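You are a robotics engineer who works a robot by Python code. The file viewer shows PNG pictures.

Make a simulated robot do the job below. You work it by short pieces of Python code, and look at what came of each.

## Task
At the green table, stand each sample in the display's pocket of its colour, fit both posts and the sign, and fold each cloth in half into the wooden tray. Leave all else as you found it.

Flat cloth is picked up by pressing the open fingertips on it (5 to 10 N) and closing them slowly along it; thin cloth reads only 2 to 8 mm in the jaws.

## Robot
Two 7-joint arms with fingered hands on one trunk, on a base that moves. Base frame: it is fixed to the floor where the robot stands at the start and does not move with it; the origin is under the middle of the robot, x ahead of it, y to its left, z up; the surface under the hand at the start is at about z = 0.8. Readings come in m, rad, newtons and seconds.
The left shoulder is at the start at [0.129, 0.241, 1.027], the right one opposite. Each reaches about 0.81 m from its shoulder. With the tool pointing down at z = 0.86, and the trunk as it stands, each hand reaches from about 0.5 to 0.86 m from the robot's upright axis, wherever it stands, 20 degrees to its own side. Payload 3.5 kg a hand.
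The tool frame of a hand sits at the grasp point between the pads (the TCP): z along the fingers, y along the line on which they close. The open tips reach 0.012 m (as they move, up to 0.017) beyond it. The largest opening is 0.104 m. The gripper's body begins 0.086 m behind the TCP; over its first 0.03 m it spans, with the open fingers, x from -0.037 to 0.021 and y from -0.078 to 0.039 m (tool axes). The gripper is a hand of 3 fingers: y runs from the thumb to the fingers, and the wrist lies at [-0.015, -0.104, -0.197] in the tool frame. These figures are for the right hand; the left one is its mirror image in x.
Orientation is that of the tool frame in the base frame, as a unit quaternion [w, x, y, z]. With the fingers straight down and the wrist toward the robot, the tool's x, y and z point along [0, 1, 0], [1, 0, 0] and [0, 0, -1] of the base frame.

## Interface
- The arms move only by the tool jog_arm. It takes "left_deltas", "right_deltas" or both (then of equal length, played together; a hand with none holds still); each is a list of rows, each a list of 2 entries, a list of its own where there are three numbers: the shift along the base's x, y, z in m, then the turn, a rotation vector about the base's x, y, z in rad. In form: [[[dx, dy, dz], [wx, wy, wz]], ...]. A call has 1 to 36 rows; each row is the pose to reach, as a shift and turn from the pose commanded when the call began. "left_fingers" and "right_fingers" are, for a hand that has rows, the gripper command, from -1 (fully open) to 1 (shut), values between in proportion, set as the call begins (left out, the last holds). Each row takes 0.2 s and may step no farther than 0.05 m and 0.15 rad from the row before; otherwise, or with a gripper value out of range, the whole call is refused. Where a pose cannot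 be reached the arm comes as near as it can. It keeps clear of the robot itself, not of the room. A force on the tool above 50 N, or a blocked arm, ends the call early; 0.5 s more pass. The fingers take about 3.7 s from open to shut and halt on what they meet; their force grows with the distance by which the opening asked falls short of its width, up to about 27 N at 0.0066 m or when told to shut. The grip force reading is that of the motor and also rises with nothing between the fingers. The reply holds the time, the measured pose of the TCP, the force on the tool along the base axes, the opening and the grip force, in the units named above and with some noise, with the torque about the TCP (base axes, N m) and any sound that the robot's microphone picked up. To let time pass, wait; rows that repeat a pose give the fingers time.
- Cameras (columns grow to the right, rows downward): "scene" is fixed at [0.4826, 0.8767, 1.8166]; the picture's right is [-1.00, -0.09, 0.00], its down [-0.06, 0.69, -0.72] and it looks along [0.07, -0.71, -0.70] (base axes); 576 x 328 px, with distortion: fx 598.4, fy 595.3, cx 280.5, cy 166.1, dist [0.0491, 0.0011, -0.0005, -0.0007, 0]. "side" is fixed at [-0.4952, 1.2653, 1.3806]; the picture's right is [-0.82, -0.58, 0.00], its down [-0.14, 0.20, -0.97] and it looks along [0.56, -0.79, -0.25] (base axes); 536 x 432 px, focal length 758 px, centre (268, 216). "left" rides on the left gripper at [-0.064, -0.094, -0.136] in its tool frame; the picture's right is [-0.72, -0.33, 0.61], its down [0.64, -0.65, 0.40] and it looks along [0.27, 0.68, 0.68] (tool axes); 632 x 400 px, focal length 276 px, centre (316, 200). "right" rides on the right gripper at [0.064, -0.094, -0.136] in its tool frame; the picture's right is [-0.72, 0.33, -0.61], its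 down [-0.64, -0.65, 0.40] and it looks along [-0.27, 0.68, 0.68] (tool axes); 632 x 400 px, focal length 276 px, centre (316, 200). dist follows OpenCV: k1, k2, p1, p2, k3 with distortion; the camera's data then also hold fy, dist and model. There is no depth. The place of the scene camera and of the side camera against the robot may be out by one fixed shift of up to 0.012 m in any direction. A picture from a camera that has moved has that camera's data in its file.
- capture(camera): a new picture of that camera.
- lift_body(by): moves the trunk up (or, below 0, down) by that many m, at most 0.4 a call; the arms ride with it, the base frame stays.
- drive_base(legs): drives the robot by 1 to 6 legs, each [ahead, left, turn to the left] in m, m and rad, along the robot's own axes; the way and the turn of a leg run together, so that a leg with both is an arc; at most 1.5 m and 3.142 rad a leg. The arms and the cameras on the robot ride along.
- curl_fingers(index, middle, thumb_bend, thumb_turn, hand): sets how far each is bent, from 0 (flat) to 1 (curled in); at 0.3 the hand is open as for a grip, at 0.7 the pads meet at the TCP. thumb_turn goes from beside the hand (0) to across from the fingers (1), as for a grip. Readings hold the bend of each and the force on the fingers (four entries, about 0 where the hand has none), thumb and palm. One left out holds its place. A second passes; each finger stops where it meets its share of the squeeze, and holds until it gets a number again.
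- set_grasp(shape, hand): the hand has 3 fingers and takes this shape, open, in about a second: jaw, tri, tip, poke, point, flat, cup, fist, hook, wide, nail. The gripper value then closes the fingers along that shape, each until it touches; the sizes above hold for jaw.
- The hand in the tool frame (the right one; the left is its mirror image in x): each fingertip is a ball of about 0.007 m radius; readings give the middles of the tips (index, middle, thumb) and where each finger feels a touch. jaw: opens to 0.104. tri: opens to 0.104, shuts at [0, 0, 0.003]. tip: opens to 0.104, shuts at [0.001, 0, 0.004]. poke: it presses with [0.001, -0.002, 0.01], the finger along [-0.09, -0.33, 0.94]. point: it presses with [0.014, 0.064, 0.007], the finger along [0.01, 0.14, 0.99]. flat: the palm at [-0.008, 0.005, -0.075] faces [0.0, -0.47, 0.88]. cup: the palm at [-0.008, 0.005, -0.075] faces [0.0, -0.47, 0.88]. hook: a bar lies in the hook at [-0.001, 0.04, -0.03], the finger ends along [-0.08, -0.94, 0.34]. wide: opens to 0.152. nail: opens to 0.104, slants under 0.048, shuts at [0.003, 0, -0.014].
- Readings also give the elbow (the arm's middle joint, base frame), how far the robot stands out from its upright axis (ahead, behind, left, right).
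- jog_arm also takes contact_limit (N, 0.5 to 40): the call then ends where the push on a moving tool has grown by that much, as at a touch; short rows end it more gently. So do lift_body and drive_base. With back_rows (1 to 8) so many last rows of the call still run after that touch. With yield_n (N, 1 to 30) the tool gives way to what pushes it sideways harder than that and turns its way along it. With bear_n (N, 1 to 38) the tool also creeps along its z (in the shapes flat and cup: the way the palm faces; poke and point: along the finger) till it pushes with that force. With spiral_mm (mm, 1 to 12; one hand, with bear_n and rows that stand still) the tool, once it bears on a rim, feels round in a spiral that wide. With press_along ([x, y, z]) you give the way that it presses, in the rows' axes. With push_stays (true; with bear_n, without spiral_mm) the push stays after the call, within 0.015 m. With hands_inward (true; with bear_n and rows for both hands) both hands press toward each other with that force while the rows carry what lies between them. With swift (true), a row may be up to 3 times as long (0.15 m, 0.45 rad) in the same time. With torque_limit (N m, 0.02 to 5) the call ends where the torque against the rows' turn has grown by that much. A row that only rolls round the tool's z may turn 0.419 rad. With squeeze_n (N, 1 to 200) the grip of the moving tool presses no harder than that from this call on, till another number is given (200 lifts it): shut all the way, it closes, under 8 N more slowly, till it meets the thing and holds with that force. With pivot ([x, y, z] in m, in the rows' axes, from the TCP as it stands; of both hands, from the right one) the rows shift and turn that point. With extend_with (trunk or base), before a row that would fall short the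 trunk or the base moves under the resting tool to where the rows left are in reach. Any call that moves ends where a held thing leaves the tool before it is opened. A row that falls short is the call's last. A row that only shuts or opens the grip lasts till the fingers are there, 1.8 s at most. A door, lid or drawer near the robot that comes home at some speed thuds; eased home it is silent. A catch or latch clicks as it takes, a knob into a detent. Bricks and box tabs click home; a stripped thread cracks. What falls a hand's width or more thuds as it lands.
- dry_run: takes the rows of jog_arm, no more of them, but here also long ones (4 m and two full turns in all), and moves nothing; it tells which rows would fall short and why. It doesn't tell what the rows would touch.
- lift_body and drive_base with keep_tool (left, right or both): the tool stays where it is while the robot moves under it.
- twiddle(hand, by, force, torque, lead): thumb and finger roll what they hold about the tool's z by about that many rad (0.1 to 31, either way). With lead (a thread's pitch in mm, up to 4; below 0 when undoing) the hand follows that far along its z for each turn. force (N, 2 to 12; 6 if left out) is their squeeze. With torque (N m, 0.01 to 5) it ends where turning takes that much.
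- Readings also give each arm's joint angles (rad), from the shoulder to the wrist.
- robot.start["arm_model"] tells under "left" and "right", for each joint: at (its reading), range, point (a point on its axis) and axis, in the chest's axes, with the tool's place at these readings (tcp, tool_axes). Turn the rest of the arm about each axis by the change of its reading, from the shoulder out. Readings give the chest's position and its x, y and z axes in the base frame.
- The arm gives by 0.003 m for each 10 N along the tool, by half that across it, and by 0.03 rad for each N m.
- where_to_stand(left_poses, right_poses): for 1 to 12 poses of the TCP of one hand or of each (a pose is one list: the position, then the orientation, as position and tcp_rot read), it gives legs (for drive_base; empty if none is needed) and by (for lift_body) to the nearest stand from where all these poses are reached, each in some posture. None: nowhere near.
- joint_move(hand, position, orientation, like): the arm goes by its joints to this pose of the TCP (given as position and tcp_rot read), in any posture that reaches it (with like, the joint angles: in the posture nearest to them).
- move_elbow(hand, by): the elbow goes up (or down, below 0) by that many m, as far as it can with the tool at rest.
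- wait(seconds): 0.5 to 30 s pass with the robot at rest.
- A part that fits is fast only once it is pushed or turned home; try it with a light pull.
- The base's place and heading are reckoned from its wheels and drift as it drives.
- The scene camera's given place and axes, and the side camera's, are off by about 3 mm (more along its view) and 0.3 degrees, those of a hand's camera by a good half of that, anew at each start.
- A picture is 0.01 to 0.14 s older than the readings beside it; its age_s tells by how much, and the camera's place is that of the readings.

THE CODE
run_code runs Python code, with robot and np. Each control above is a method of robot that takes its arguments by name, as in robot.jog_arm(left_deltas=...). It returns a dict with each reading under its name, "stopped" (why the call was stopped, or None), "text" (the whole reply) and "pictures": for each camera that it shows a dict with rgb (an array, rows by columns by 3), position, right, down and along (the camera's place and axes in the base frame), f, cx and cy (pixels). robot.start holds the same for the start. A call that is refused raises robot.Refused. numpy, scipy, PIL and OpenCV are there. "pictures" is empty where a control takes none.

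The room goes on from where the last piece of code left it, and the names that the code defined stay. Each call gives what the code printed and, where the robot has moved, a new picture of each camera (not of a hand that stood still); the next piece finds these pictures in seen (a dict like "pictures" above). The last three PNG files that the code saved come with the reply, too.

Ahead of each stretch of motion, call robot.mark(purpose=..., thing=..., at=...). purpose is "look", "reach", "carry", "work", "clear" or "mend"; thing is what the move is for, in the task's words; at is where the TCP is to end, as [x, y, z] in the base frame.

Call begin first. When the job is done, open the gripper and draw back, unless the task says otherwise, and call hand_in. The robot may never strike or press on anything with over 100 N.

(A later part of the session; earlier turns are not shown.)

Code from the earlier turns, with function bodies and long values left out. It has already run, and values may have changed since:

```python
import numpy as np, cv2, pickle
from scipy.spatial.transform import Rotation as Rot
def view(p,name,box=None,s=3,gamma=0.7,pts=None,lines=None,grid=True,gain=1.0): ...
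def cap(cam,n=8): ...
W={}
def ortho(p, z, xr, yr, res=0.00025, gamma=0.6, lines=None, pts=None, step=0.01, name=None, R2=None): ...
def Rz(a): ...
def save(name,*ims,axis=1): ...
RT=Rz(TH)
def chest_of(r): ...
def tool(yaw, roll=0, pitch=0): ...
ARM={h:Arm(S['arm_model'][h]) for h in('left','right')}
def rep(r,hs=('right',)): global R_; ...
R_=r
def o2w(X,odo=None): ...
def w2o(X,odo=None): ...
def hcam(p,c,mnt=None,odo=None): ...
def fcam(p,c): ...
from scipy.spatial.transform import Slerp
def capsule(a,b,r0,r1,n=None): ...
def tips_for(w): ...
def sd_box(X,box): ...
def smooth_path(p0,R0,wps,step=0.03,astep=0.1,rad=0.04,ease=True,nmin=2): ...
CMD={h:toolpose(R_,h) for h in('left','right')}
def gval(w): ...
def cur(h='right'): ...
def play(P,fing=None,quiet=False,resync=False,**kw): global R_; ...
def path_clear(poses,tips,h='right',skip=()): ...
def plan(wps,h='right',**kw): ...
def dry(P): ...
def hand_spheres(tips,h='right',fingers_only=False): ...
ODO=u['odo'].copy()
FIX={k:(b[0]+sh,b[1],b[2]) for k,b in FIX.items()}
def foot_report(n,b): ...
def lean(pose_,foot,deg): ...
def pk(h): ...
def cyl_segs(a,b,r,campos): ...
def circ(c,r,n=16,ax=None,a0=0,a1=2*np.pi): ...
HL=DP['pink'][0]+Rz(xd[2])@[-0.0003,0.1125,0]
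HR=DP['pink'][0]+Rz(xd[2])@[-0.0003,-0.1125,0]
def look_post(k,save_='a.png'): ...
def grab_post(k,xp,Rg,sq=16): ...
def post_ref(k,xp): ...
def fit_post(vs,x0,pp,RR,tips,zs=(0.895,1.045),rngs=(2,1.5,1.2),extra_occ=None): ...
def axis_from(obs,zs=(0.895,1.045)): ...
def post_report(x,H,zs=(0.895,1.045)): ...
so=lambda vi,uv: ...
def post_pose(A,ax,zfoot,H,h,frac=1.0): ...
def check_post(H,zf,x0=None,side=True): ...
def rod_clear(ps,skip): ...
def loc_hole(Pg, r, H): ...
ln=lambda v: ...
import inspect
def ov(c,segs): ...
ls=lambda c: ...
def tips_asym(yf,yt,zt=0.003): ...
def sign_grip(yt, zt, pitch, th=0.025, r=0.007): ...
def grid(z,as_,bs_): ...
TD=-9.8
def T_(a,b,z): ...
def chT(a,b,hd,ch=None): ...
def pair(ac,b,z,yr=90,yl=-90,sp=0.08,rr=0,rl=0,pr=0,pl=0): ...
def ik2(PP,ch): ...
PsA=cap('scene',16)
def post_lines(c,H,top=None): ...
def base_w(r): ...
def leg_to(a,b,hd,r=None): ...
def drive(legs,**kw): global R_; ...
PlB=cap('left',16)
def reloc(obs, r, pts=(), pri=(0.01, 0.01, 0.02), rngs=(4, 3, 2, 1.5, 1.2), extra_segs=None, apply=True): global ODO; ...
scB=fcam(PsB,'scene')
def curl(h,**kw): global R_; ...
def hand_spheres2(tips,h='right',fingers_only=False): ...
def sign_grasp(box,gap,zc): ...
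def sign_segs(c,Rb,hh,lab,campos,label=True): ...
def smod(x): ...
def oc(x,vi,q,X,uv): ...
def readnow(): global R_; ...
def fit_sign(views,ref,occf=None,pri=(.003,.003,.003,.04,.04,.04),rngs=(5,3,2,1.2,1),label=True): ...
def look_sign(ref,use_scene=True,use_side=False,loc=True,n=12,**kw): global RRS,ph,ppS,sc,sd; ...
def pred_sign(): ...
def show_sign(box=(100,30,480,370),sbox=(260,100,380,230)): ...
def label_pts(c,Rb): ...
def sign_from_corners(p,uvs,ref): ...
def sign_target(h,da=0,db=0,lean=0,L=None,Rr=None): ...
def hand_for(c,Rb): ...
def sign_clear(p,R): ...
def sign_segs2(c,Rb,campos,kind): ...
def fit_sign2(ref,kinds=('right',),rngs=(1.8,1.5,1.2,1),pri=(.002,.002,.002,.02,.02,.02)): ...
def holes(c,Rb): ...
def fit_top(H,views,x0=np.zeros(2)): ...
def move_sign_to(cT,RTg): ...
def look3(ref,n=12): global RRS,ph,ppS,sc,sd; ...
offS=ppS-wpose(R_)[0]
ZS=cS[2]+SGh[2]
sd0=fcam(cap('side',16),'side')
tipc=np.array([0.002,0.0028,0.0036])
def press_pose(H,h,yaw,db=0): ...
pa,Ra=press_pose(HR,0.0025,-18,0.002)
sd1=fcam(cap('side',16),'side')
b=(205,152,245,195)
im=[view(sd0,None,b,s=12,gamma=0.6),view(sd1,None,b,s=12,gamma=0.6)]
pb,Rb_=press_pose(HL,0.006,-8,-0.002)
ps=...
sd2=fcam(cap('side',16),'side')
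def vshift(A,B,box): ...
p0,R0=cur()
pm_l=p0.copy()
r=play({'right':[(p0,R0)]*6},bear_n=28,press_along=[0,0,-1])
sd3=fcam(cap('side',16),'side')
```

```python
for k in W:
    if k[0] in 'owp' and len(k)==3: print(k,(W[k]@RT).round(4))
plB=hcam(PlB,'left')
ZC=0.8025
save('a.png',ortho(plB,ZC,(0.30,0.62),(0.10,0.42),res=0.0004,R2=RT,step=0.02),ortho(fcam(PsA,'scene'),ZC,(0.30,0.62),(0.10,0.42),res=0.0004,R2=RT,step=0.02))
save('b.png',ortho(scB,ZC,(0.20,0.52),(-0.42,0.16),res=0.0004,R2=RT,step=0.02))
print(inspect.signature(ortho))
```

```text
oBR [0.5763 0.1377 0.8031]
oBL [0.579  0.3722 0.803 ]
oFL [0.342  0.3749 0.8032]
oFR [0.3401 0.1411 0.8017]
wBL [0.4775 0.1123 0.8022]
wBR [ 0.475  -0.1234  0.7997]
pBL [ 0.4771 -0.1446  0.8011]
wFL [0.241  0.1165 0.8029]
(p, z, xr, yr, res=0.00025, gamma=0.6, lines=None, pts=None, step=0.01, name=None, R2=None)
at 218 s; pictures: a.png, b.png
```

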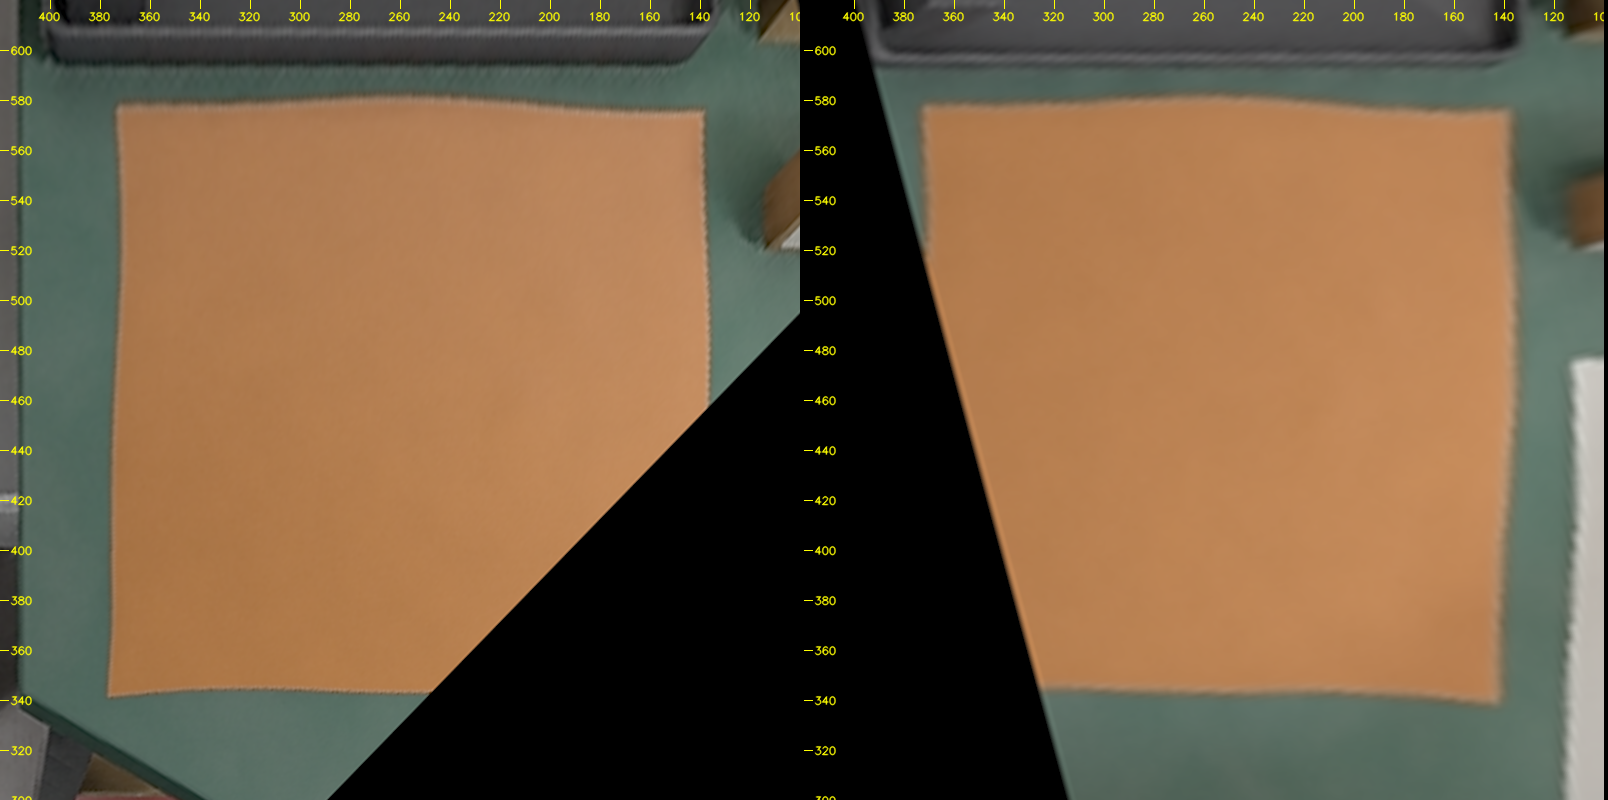

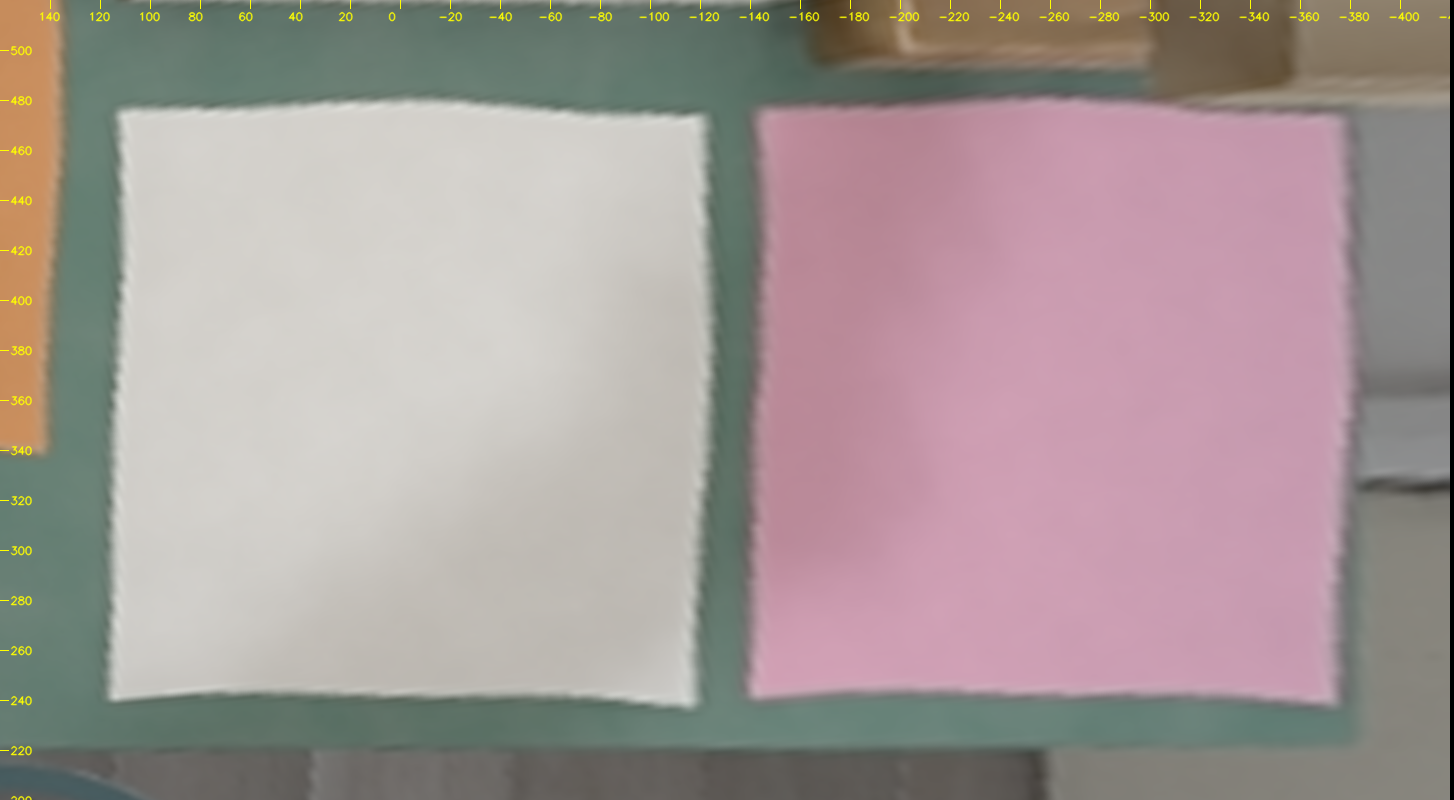

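```python
CL={'orange':((0.462,0.2563),-0.0206),'white':((0.361,-0.0035),-0.0235),'pink':((0.362,-0.2593),-0.0206)}  # centre (a,b), db/da of the midline
SP=0.084
def pinch_poses(name,z,yr=90,yl=-90,sp=SP):
    (ac,bc),sl=CL[name]; d=np.degrees(sl); out={}
    for h,s,y in(('right',1,yr),('left',-1,yl)):
        R=tool(TD+y+d,0,0); g=np.array([-0.0012 if h=='right' else 0.0012,-0.0004,0])
        out[h]=(T_(ac+s*sp,bc+s*sp*sl,z)-R@g,R)
    return out
def arm_sph(h,q,ch):
    P=ARM[h].fk(np.array(q),ch)[2]
    return np.concatenate([capsule(P[1],P[3],0.06,0.06),capsule(P[3],P[5],0.06,0.05),capsule(P[5],P[6],0.052,0.05)])
def follow(h,poses,q0=None,ch=None):
    q=np.array(R_[h+'_joint angles']) if q0 is None else q0; ch=chest_of(R_) if ch is None else ch; out=[]
    for p,R in poses:
        q,e=ARM[h].ik(w2o(p),Rz(-ODO[2])@R,ch,q,it=40,mar=0.1); out.append((q,e))
    return out
def arm_clear(h,qs,ch=None):
    ch=chest_of(R_) if ch is None else ch; best=[]
    for i,(q,e) in enumerate(qs):
        s=arm_sph(h,q,ch); X=o2w(s[:,:3])
        best+=[(round(float((sd_box(X,b)-s[:,3]).min())*1000),n,i) for n,b in FIX.items()]
    return min(best)
def hands_gap(PR_,PL_,tr,tl):
    sr,_=hand_spheres(tr,'right'); sl,_=hand_spheres(np.array(tl)*[-1,1,1],'left'); A_=PR_[0]+sr[:,:3]@PR_[1].T; B_=PL_[0]+sl[:,:3]@PL_[1].T
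    return (np.linalg.norm(A_[:,None]-B_[None],axis=2)-sr[:,3][:,None]-sl[:,3][None]).min()
def resample(ps,n):
    # spread a pose list over n rows
    t=np.linspace(0,1,len(ps)); u=np.linspace(0,1,n); P=np.array([p for p,_ in ps]); Sl=Slerp(t,Rot.from_matrix([R for _,R in ps]))
    return [(np.array([np.interp(x,t,P[:,k]) for k in range(3)]),Sl(x).as_matrix()) for x in u]
def both(pr_,pl_):
    n=max(len(pr_),len(pl_)); return {'right':resample([cur('right')]+pr_,n+1)[1:],'left':resample([cur('left')]+pl_,n+1)[1:]}
CMD['left']=(CMD['left'][0],CMD['left'][1])
CMD['right']=(w2o(pm_l-[0,0,0.017]),Rz(-ODO[2])@Rb_)
HV_=pinch_poses('orange',0.90); GP_=pinch_poses('orange',0.812)
p0,R0=cur('right')
pr_=[(p0+[0,0,0.012],R0),(p0+[0,0,0.028],R0)]+smooth_path(p0+[0,0,0.028],R0,[(p0+[0,0,0.05]+RT@[-0.03,0,0],R0,0.02),(T_(0.57,0.21,1.02),tool(TD+55,0,5),0.08),HV_['right']],step=0.03,astep=0.12)
pl_=plan([(HV_['left'][0]+RT@[-0.01,0.05,0.05],tool(TD-75,0,0),0.06),HV_['left']],h='left',step=0.03,astep=0.12)
P=both(pr_,pl_); print(len(pr_),len(pl_))
ts=tips_for(0.0); to=tips_for(0.104)
print(path_clear(P['right'][3:],ts),path_clear(P['left'],np.array(to)*[-1,1,1],'left'),min(hands_gap(a,b,to,to) for a,b in zip(P['right'],P['left'])))
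for h in P:
    qs=follow(h,P[h]+[GP_[h]]); print(h,max(e for q,e in qs),qs[-1][0].round(2),arm_clear(h,qs))
print(dry({h:P[h]+[GP_[h]] for h in P}))
```

```text
20 16
((29.4, 'sign', 'middle2'), 0) ((86.3, 'table', 'middle2'), 19) 0.09841437033981457
right 3.6627408191679866e-05 [ 1.52  0.2  -0.92  1.1   1.43 -1.41 -0.78] (67, 'shelf', 4)
left 1.31713594567787e-05 [ 1.8   0.51 -1.55  1.88  1.7  -0.96 -0.33] (114, 'table', 20)
every row is in reach
at 218 s; pictures: scene, side
```

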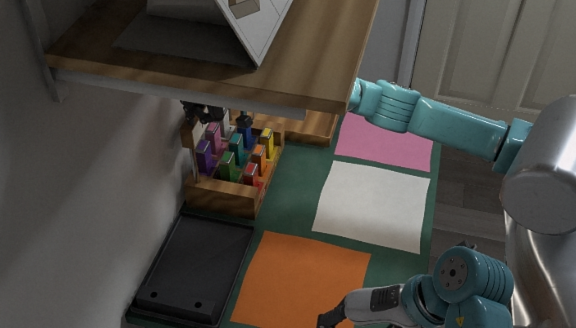

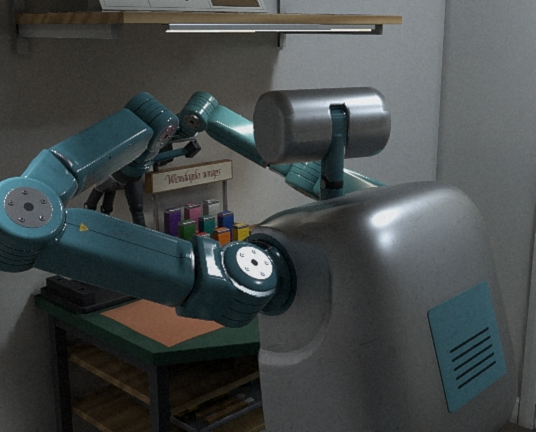

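```python
WC=0.052
robot.mark(purpose='reach',thing='cloth',at=w2o(GP_['right'][0]).tolist())
r=play(P,{'left':gval(WC)},squeeze_n=15,resync=True)
r=robot.set_grasp(shape='jaw',hand='right'); rep(r,('right','left')); print(r['right_fingertips'],r['left_fingertips'],r['right_elbow'],r['left_elbow'],r['right_joint angles'],r['left_joint angles'])
```

```text
right err mm [ 0.5 -0.3 -4.3] deg [-0.24 -0.09 -0.15]
left err mm [-0.2  0.2 -0.3] deg [0.14 0.22 0.08]
t 222.6 stopped None
right p [0.5806, 0.1515, 0.8957] F [0.5, -0.3, -0.1] M [0.04, 0.05, 0.04] w 0.0 gf 0.0 bend [0.71, 0.93, 1.0, 1.0] ff [0.0, 0.1, 0.1, 0.1, 0.0, 0.1]
left p [0.4149, 0.1836, 0.8997] F [-0.2, -0.1, 0.7] M [0.05, -0.02, 0.0] w 0.0513 gf 0.0 bend [0.5, 0.5, 0.5, 1.0] ff [0.0, 0.0, 0.0, 0.0, 0.1, 0.1]
left joints allow a turn about the tool's z of: [2.618, -3.665] | right joints allow a turn about the tool's z of: [1.92, -0.524]
t 223.5 stopped None
right p [0.5807, 0.1514, 0.8959] F [1.0, -0.6, -0.3] M [0.08, 0.12, 0.07] w 0.0948 gf 0.0 bend [0.32, 0.36, 0.33, 0.97] ff [0.0, 0.0, 0.0, 0.1, 0.0, 0.1]
left p [0.415, 0.1838, 0.9] F [-0.1, 0.0, 0.6] M [0.03, -0.02, -0.01] w 0.0513 gf 0.1 bend [0.5, 0.5, 0.5, 1.0] ff [0.0, 0.0, 0.0, 0.1, 0.1, 0.1]
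[[0.0037, 0.0552, 0.0042], [-0.0115, 0.0516, 0.0045], [0.0002, -0.0558, 0.003]] [[-0.0057, 0.0329, 0.0046], [0.0116, 0.0328, 0.0046], [0.0002, -0.034, 0.0041]] [0.347, -0.074, 0.984] [0.404, 0.555, 1.051] [1.667, 0.175, -0.862, 1.087, 1.463, -1.546, -0.693] [1.943, 0.499, -1.419, 1.869, 1.852, -1.107, -0.283]
at 224 s; pictures: scene, right, left, side
```

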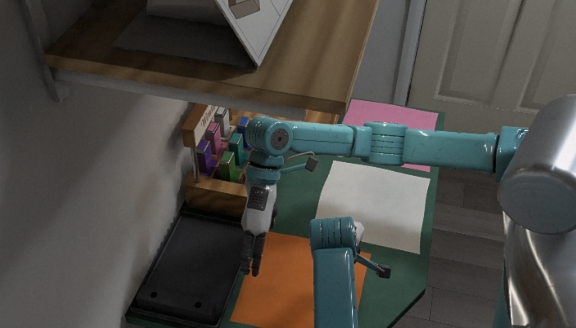

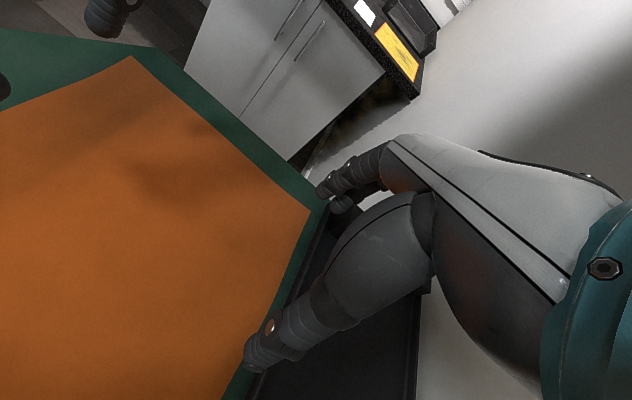

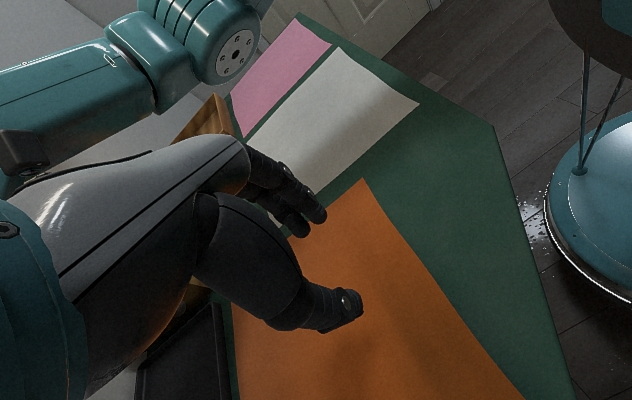

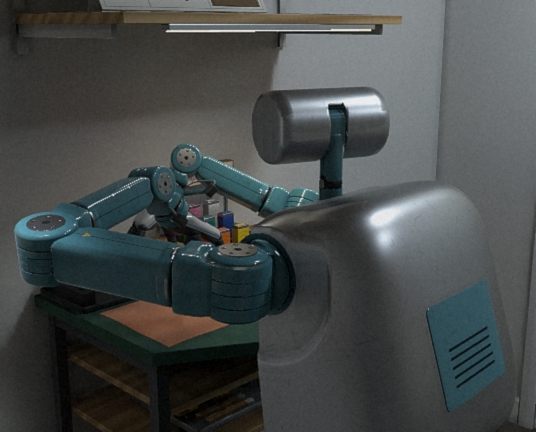

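```python
Pr=cap('right',8); Pl=cap('left',8); pr=hcam(Pr,'right'); pl=hcam(Pl,'left')
oc_=np.array([W[k] for k in('oBR','oBL','oFL','oFR','oBR')])
save('a.png',ortho(pr,ZC,(0.30,0.62),(0.10,0.42),res=0.0004,R2=RT,step=0.02,lines=[oc_]),ortho(pl,ZC,(0.30,0.62),(0.10,0.42),res=0.0004,R2=RT,step=0.02,lines=[oc_]))
save('b.png',ortho(pl,0.0,(-0.5,0.9),(-1.7,0.5),res=0.002,R2=RT,step=0.1))
```

```text
at 236 s; pictures: a.png, b.png
```

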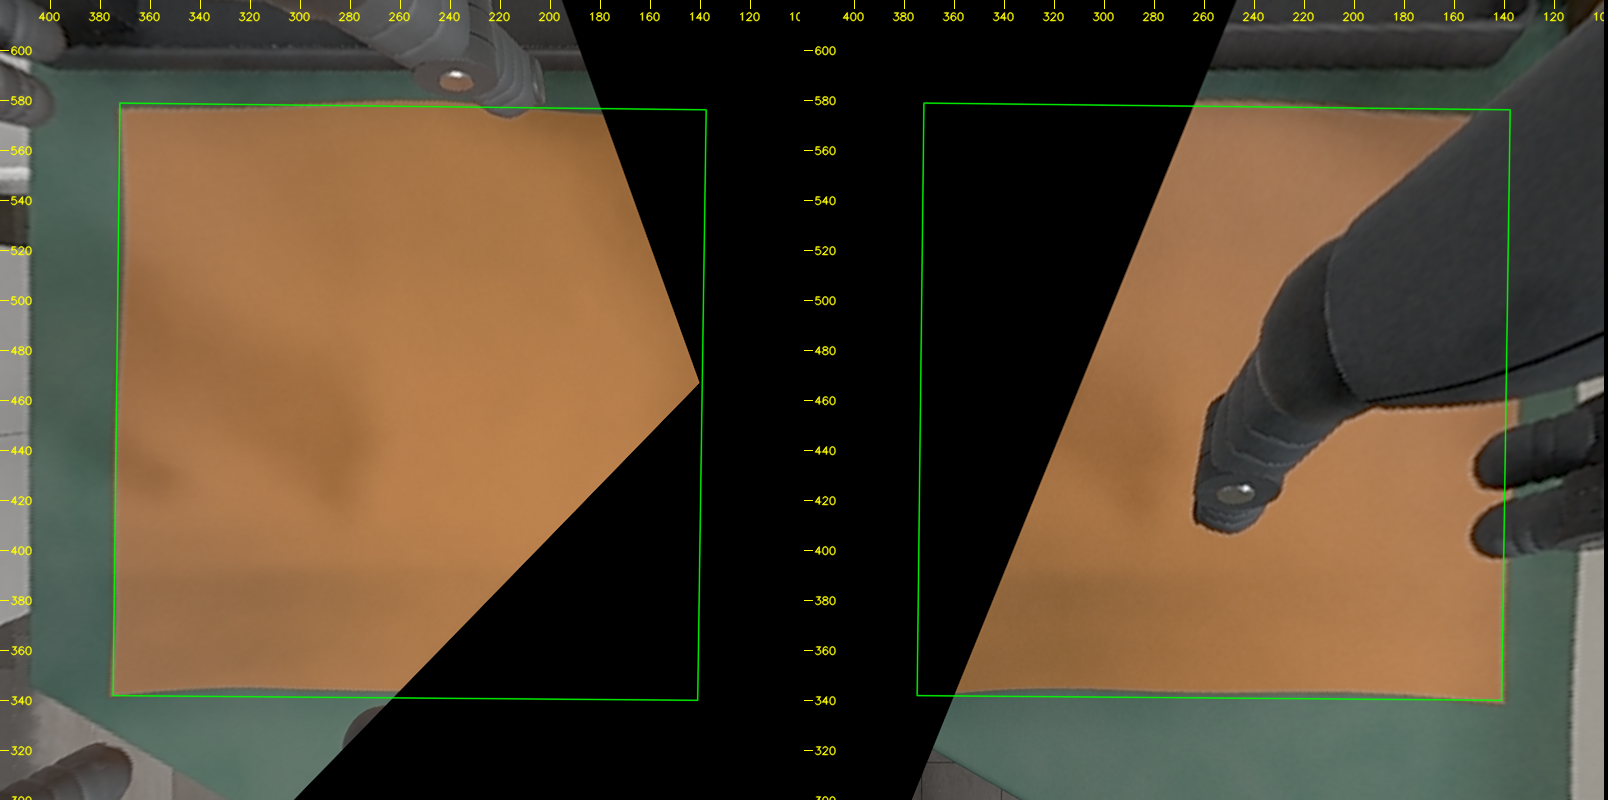

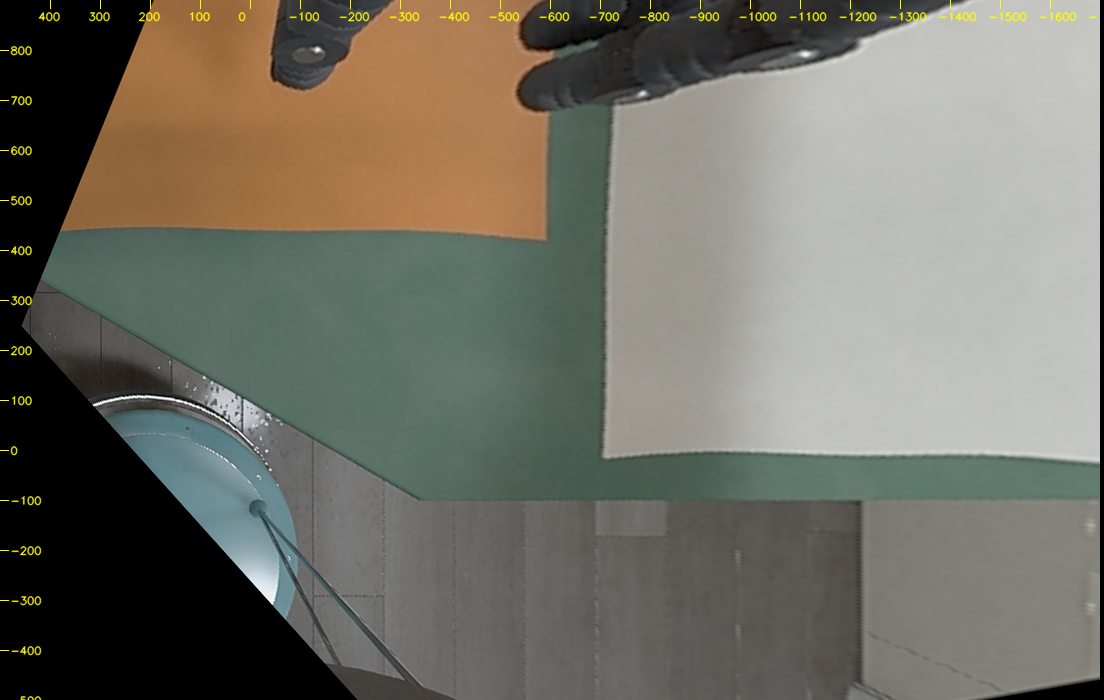

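```python
GP_=pinch_poses('orange',0.8165)
def glide(h,tgt,n):
    p0,R0=cur(h); u=np.linspace(0,1,n+1)[1:]; u=u*u*(3-2*u); Sl=Slerp([0,1],Rot.from_matrix([R0,tgt[1]]))
    return [(p0+(tgt[0]-p0)*x,Sl(x).as_matrix()) for x in u]
r=play({h:glide(h,GP_[h],10) for h in GP_},{'right':gval(WC)},squeeze_n=15)
robot.mark(purpose='work',thing='cloth',at=w2o(GP_['right'][0]).tolist())
if abs(r['right_grip_width']-WC)<0.004:
    r=play({h:[GP_[h]]*5 for h in GP_},bear_n=7)
    print(r['right_fingertips'],r['left_fingertips'])
```

```text
right err mm [-0.2 -0.4  0.2] deg [-0.24 -0.09 -0.15]
left err mm [0.2 0.2 0.6] deg [ 0.08 -0.35 -0.26]
t 240.2 stopped None
right p [0.5799, 0.1514, 0.8167] F [1.2, -0.4, 0.2] M [0.01, 0.15, 0.12] w 0.0522 gf 0.1 bend [0.5, 0.49, 0.51, 1.0] ff [0.0, 0.0, 0.0, 0.0, 0.1, 0.0]
left p [0.4153, 0.1836, 0.8171] F [-0.2, 0.2, 0.4] M [-0.01, -0.03, 0.02] w 0.0513 gf 0.1 bend [0.5, 0.5, 0.5, 1.0] ff [0.0, 0.0, 0.1, 0.1, 0.1, 0.1]
left joints allow a turn about the tool's z of: [2.793, -2.967] | right joints allow a turn about the tool's z of: [2.094, -0.524]
right err mm [-0.2  0.2 -4.5] deg [-0.04 -0.46 -0.15]
left err mm [-0.1 -0.4 -4.1] deg [-0.26 -0.32 -0.15]
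t 241.5 stopped None
right p [0.5799, 0.152, 0.812] F [-0.4, 0.4, 6.3] M [0.16, -0.11, 0.03] w 0.0522 gf 0.0 bend [0.5, 0.5, 0.5, 1.0] ff [0.3, 0.0, 0.0, 0.0, 0.0, 0.1]
left p [0.415, 0.183, 0.8124] F [-0.1, 0.5, 7.4] M [0.03, -0.01, 0.01] w 0.0516 gf 0.0 bend [0.51, 0.51, 0.5, 1.0] ff [0.1, 0.1, 0.0, 0.0, 0.2, 0.1]
left joints allow a turn about the tool's z of: [2.793, -2.967] | right joints allow a turn about the tool's z of: [2.094, -0.524]
[[0.0063, 0.0332, 0.0035], [-0.0111, 0.0328, 0.0041], [0.0005, -0.0336, 0.0032]] [[-0.0058, 0.0323, 0.0045], [0.0116, 0.0328, 0.0046], [0.0002, -0.034, 0.0041]]
at 242 s; pictures: scene, right, left, side
```

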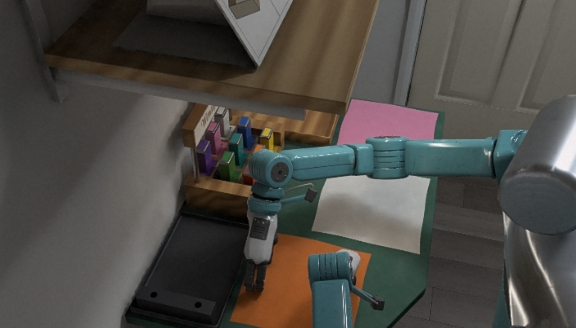

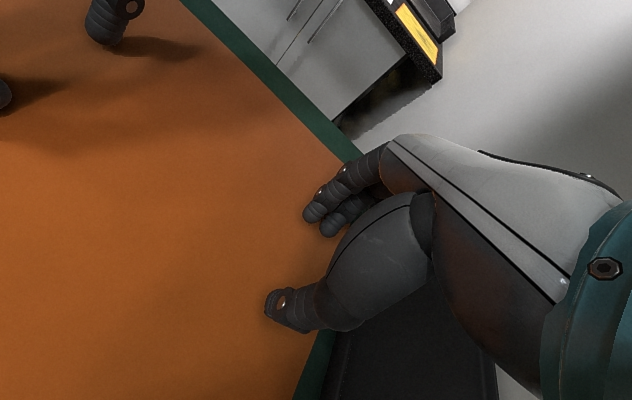

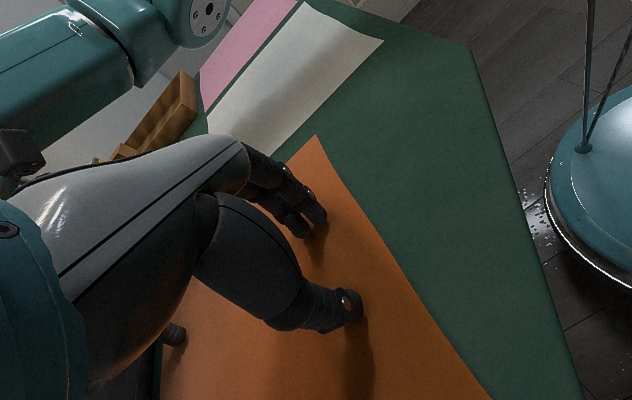

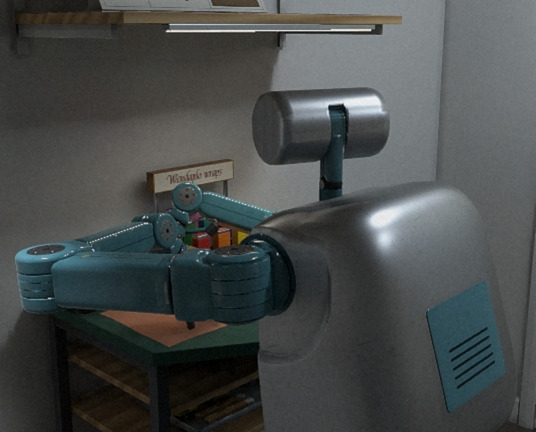

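```python
r=play({h:[cur(h)]*12 for h in('right','left')},{'right':1,'left':1},bear_n=7,squeeze_n=15)
print(r['right_fingertips'],r['left_fingertips'])
```

```text
right err mm [-0.3  0.1 -1.3] deg [0.27 0.43 0.23]
left err mm [ 0.  -0.4 -0.1] deg [ 0.11 -0.01 -0.11]
t 248.9 stopped None
right p [0.5796, 0.1521, 0.8107] F [-2.0, -0.8, 6.9] M [0.14, 0.13, 0.09] w 0.0045 gf 15.0 bend [0.7, 0.72, 0.73, 1.0] ff [0.1, 0.0, 0.1, 0.0, 0.1, 0.1]
left p [0.415, 0.1826, 0.8123] F [0.0, 1.5, 8.5] M [-0.09, -0.07, 0.03] w 0.0096 gf 15.2 bend [0.58, 0.64, 0.7, 1.0] ff [0.0, 0.0, 0.1, 0.0, 0.1, 0.1]
left joints allow a turn about the tool's z of: [2.793, -2.967] | right joints allow a turn about the tool's z of: [2.094, -0.524]
[[0.0062, 0.0079, 0.0033], [-0.0094, 0.0034, 0.0018], [-0.0003, 0.0016, -0.0009]] [[-0.0061, 0.0231, 0.0027], [0.0105, 0.0161, 0.0026], [-0.0009, 0.0096, -0.0015]]
at 249 s; pictures: scene, right, left, side
```

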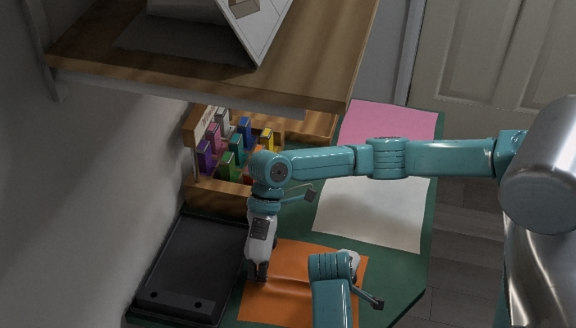

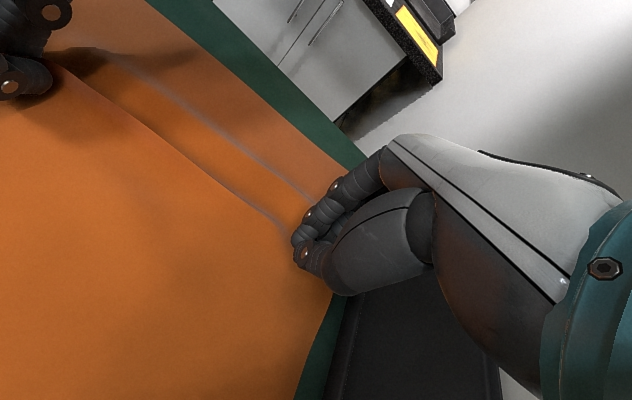

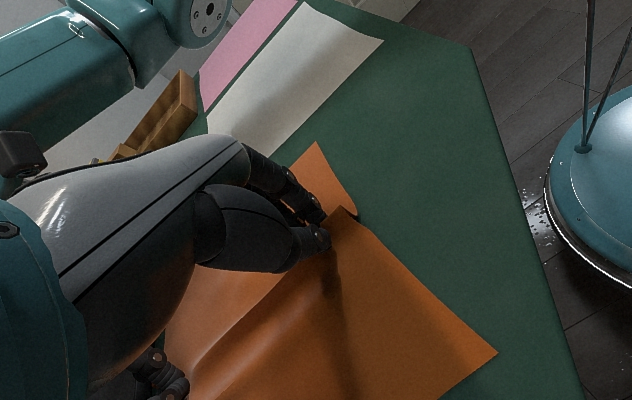

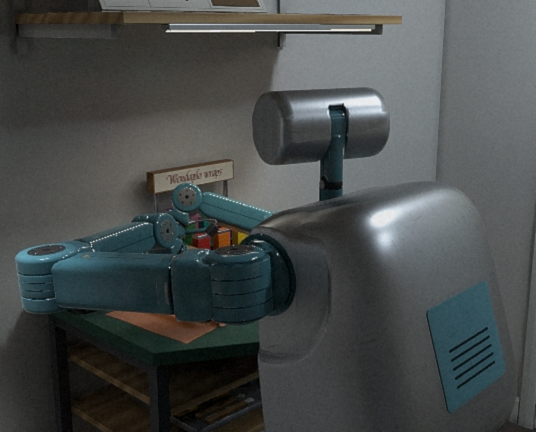

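```python
pr=hcam(seen['right'],'right'); pl=hcam(seen['left'],'left'); sc=fcam(seen['scene'],'scene')
save('a.png',ortho(pr,ZC,(0.30,0.62),(0.10,0.42),res=0.0005,R2=RT,step=0.02,lines=[oc_]),ortho(pl,ZC,(0.30,0.62),(0.10,0.42),res=0.0005,R2=RT,step=0.02,lines=[oc_]),ortho(sc,ZC,(0.30,0.62),(0.10,0.42),res=0.0005,R2=RT,step=0.02,lines=[oc_]))
save('b.png',view(pl,None,(150,130,410,400),s=3.5,gamma=0.55),view(pr,None,(230,150,370,310),s=5.9,gamma=0.55))
```

```text
at 249 s; pictures: a.png, b.png
```

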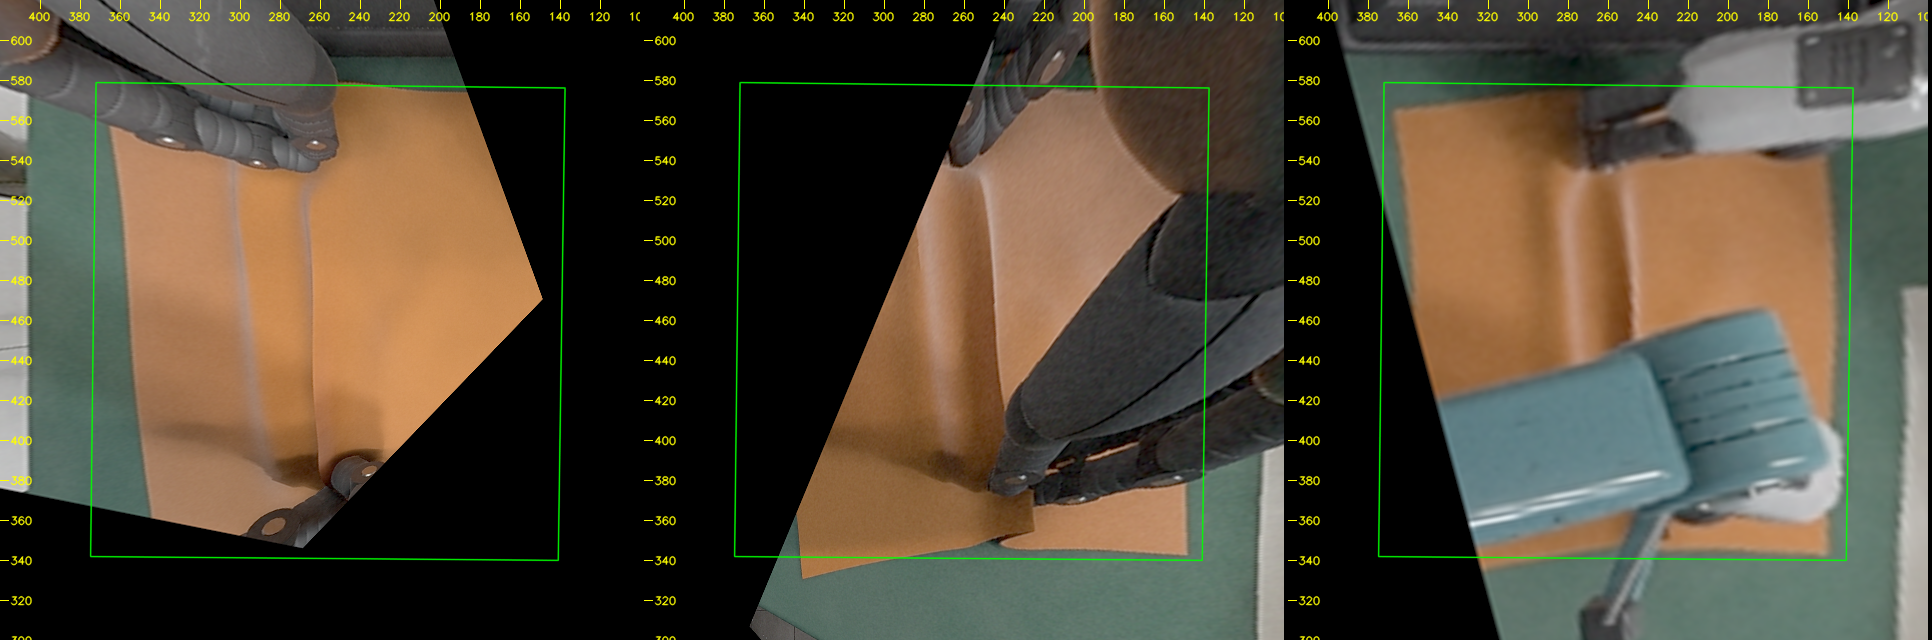

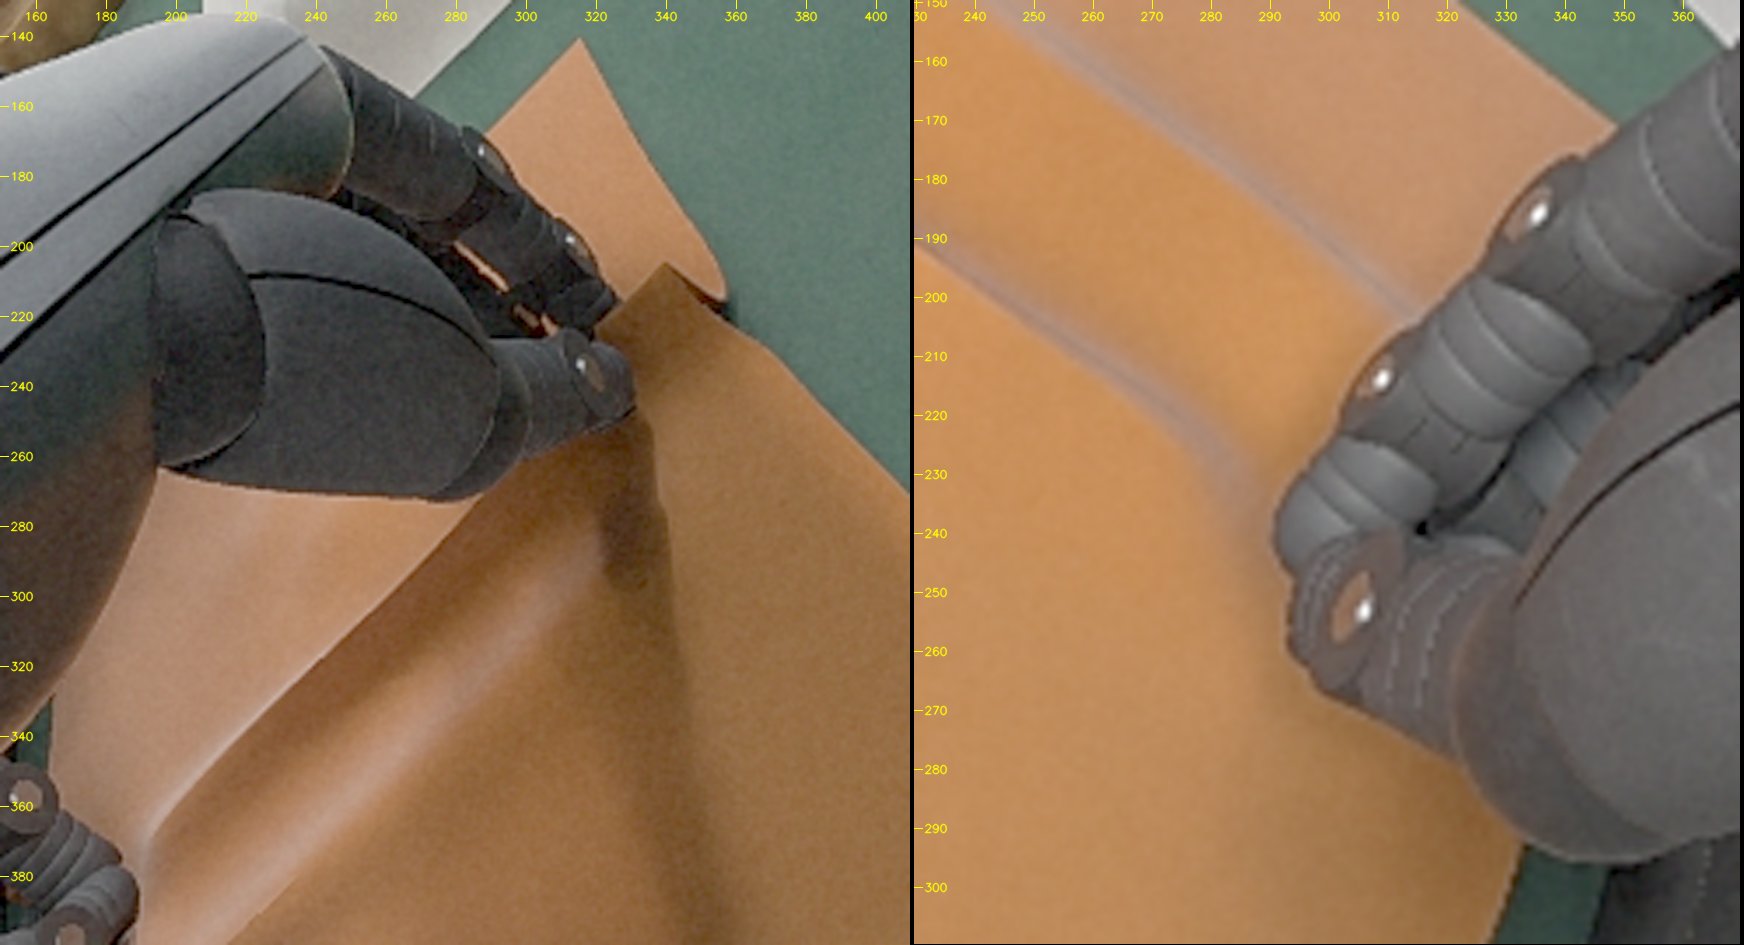

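```python
robot.mark(purpose='work',thing='cloth',at=w2o(cur('right')[0]+[0,0,0.02]).tolist())
r=play({h:[(cur(h)[0]+[0,0,z],cur(h)[1]) for z in(0.004,0.01,0.017,0.023)] for h in('right','left')},resync=True)
print(r['right_fingertips'],r['left_fingertips'])
pr=hcam(r['pictures']['right'],'right') if r['pictures'] else None
```

```text
right err mm [ 0.7 -1.1 -7.1] deg [-0.33  0.15 -0.23]
left err mm [-0.4  0.5 -5.6] deg [ 0.11 -0.01  0.11]
t 250.0 stopped stopped in row 4 (right hand): the held thing left the tool; the commanded pose is now the measured one
right p [0.5803, 0.151, 0.8266] F [0.3, -0.3, -0.9] M [0.11, 0.03, 0.02] w 0.0 gf 0.1 bend [0.68, 0.71, 0.7, 1.0] ff [0.0, 0.0, 0.1, 0.0, 0.0, 0.0]
left p [0.4146, 0.1831, 0.8297] F [0.3, 0.0, 0.3] M [0.02, 0.03, -0.02] w 0.0093 gf 14.5 bend [0.58, 0.64, 0.7, 1.0] ff [0.0, 0.0, 0.0, 0.0, 0.0, 0.0]
left joints allow a turn about the tool's z of: [2.793, -2.967] | right joints allow a turn about the tool's z of: [2.094, -0.524] | stopped in row 4 (right hand): the held thing left the tool; the commanded pose is now the measured one
[[0.0053, 0.0086, 0.0035], [-0.0106, 0.0032, 0.0045], [0.0005, -0.0038, 0.0026]] [[-0.0061, 0.0231, 0.0027], [0.0109, 0.0151, 0.0028], [-0.0009, 0.0096, -0.0015]]
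at 250 s; pictures: scene, right, left, side
```

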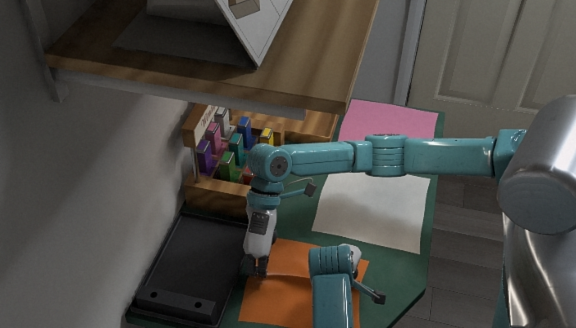

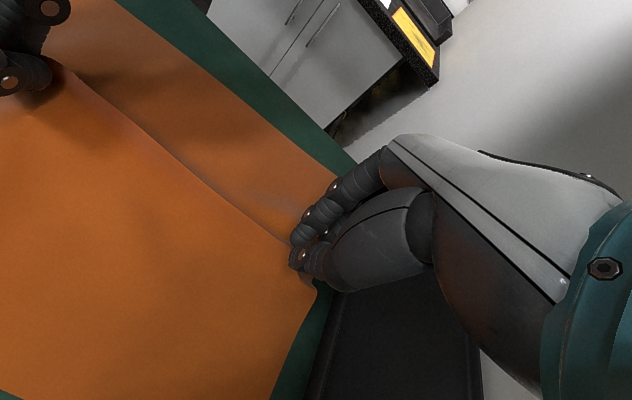

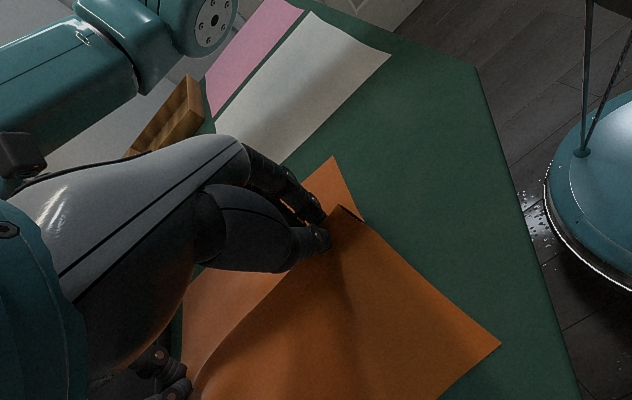

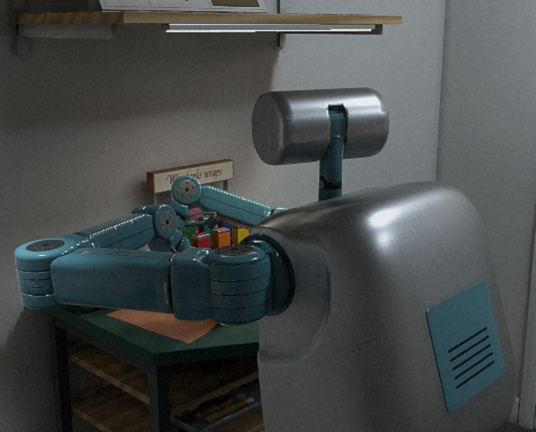

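```python
pr=hcam(seen['right'],'right'); pl=hcam(seen['left'],'left'); sc=fcam(seen['scene'],'scene')
save('a.png',ortho(pr,ZC,(0.30,0.62),(0.10,0.42),res=0.0005,R2=RT,step=0.02,lines=[oc_]),ortho(pl,ZC,(0.30,0.62),(0.10,0.42),res=0.0005,R2=RT,step=0.02,lines=[oc_]),ortho(sc,ZC,(0.30,0.62),(0.10,0.42),res=0.0005,R2=RT,step=0.02,lines=[oc_]))
save('b.png',view(pl,None,(150,130,410,400),s=3.5,gamma=0.55),view(pr,None,(210,150,370,330),s=5.25,gamma=0.55))
save('c.png',view(sc,None,(225,225,325,328),s=9,gamma=0.6))
```

```text
at 250 s; pictures: a.png, b.png, c.png
```

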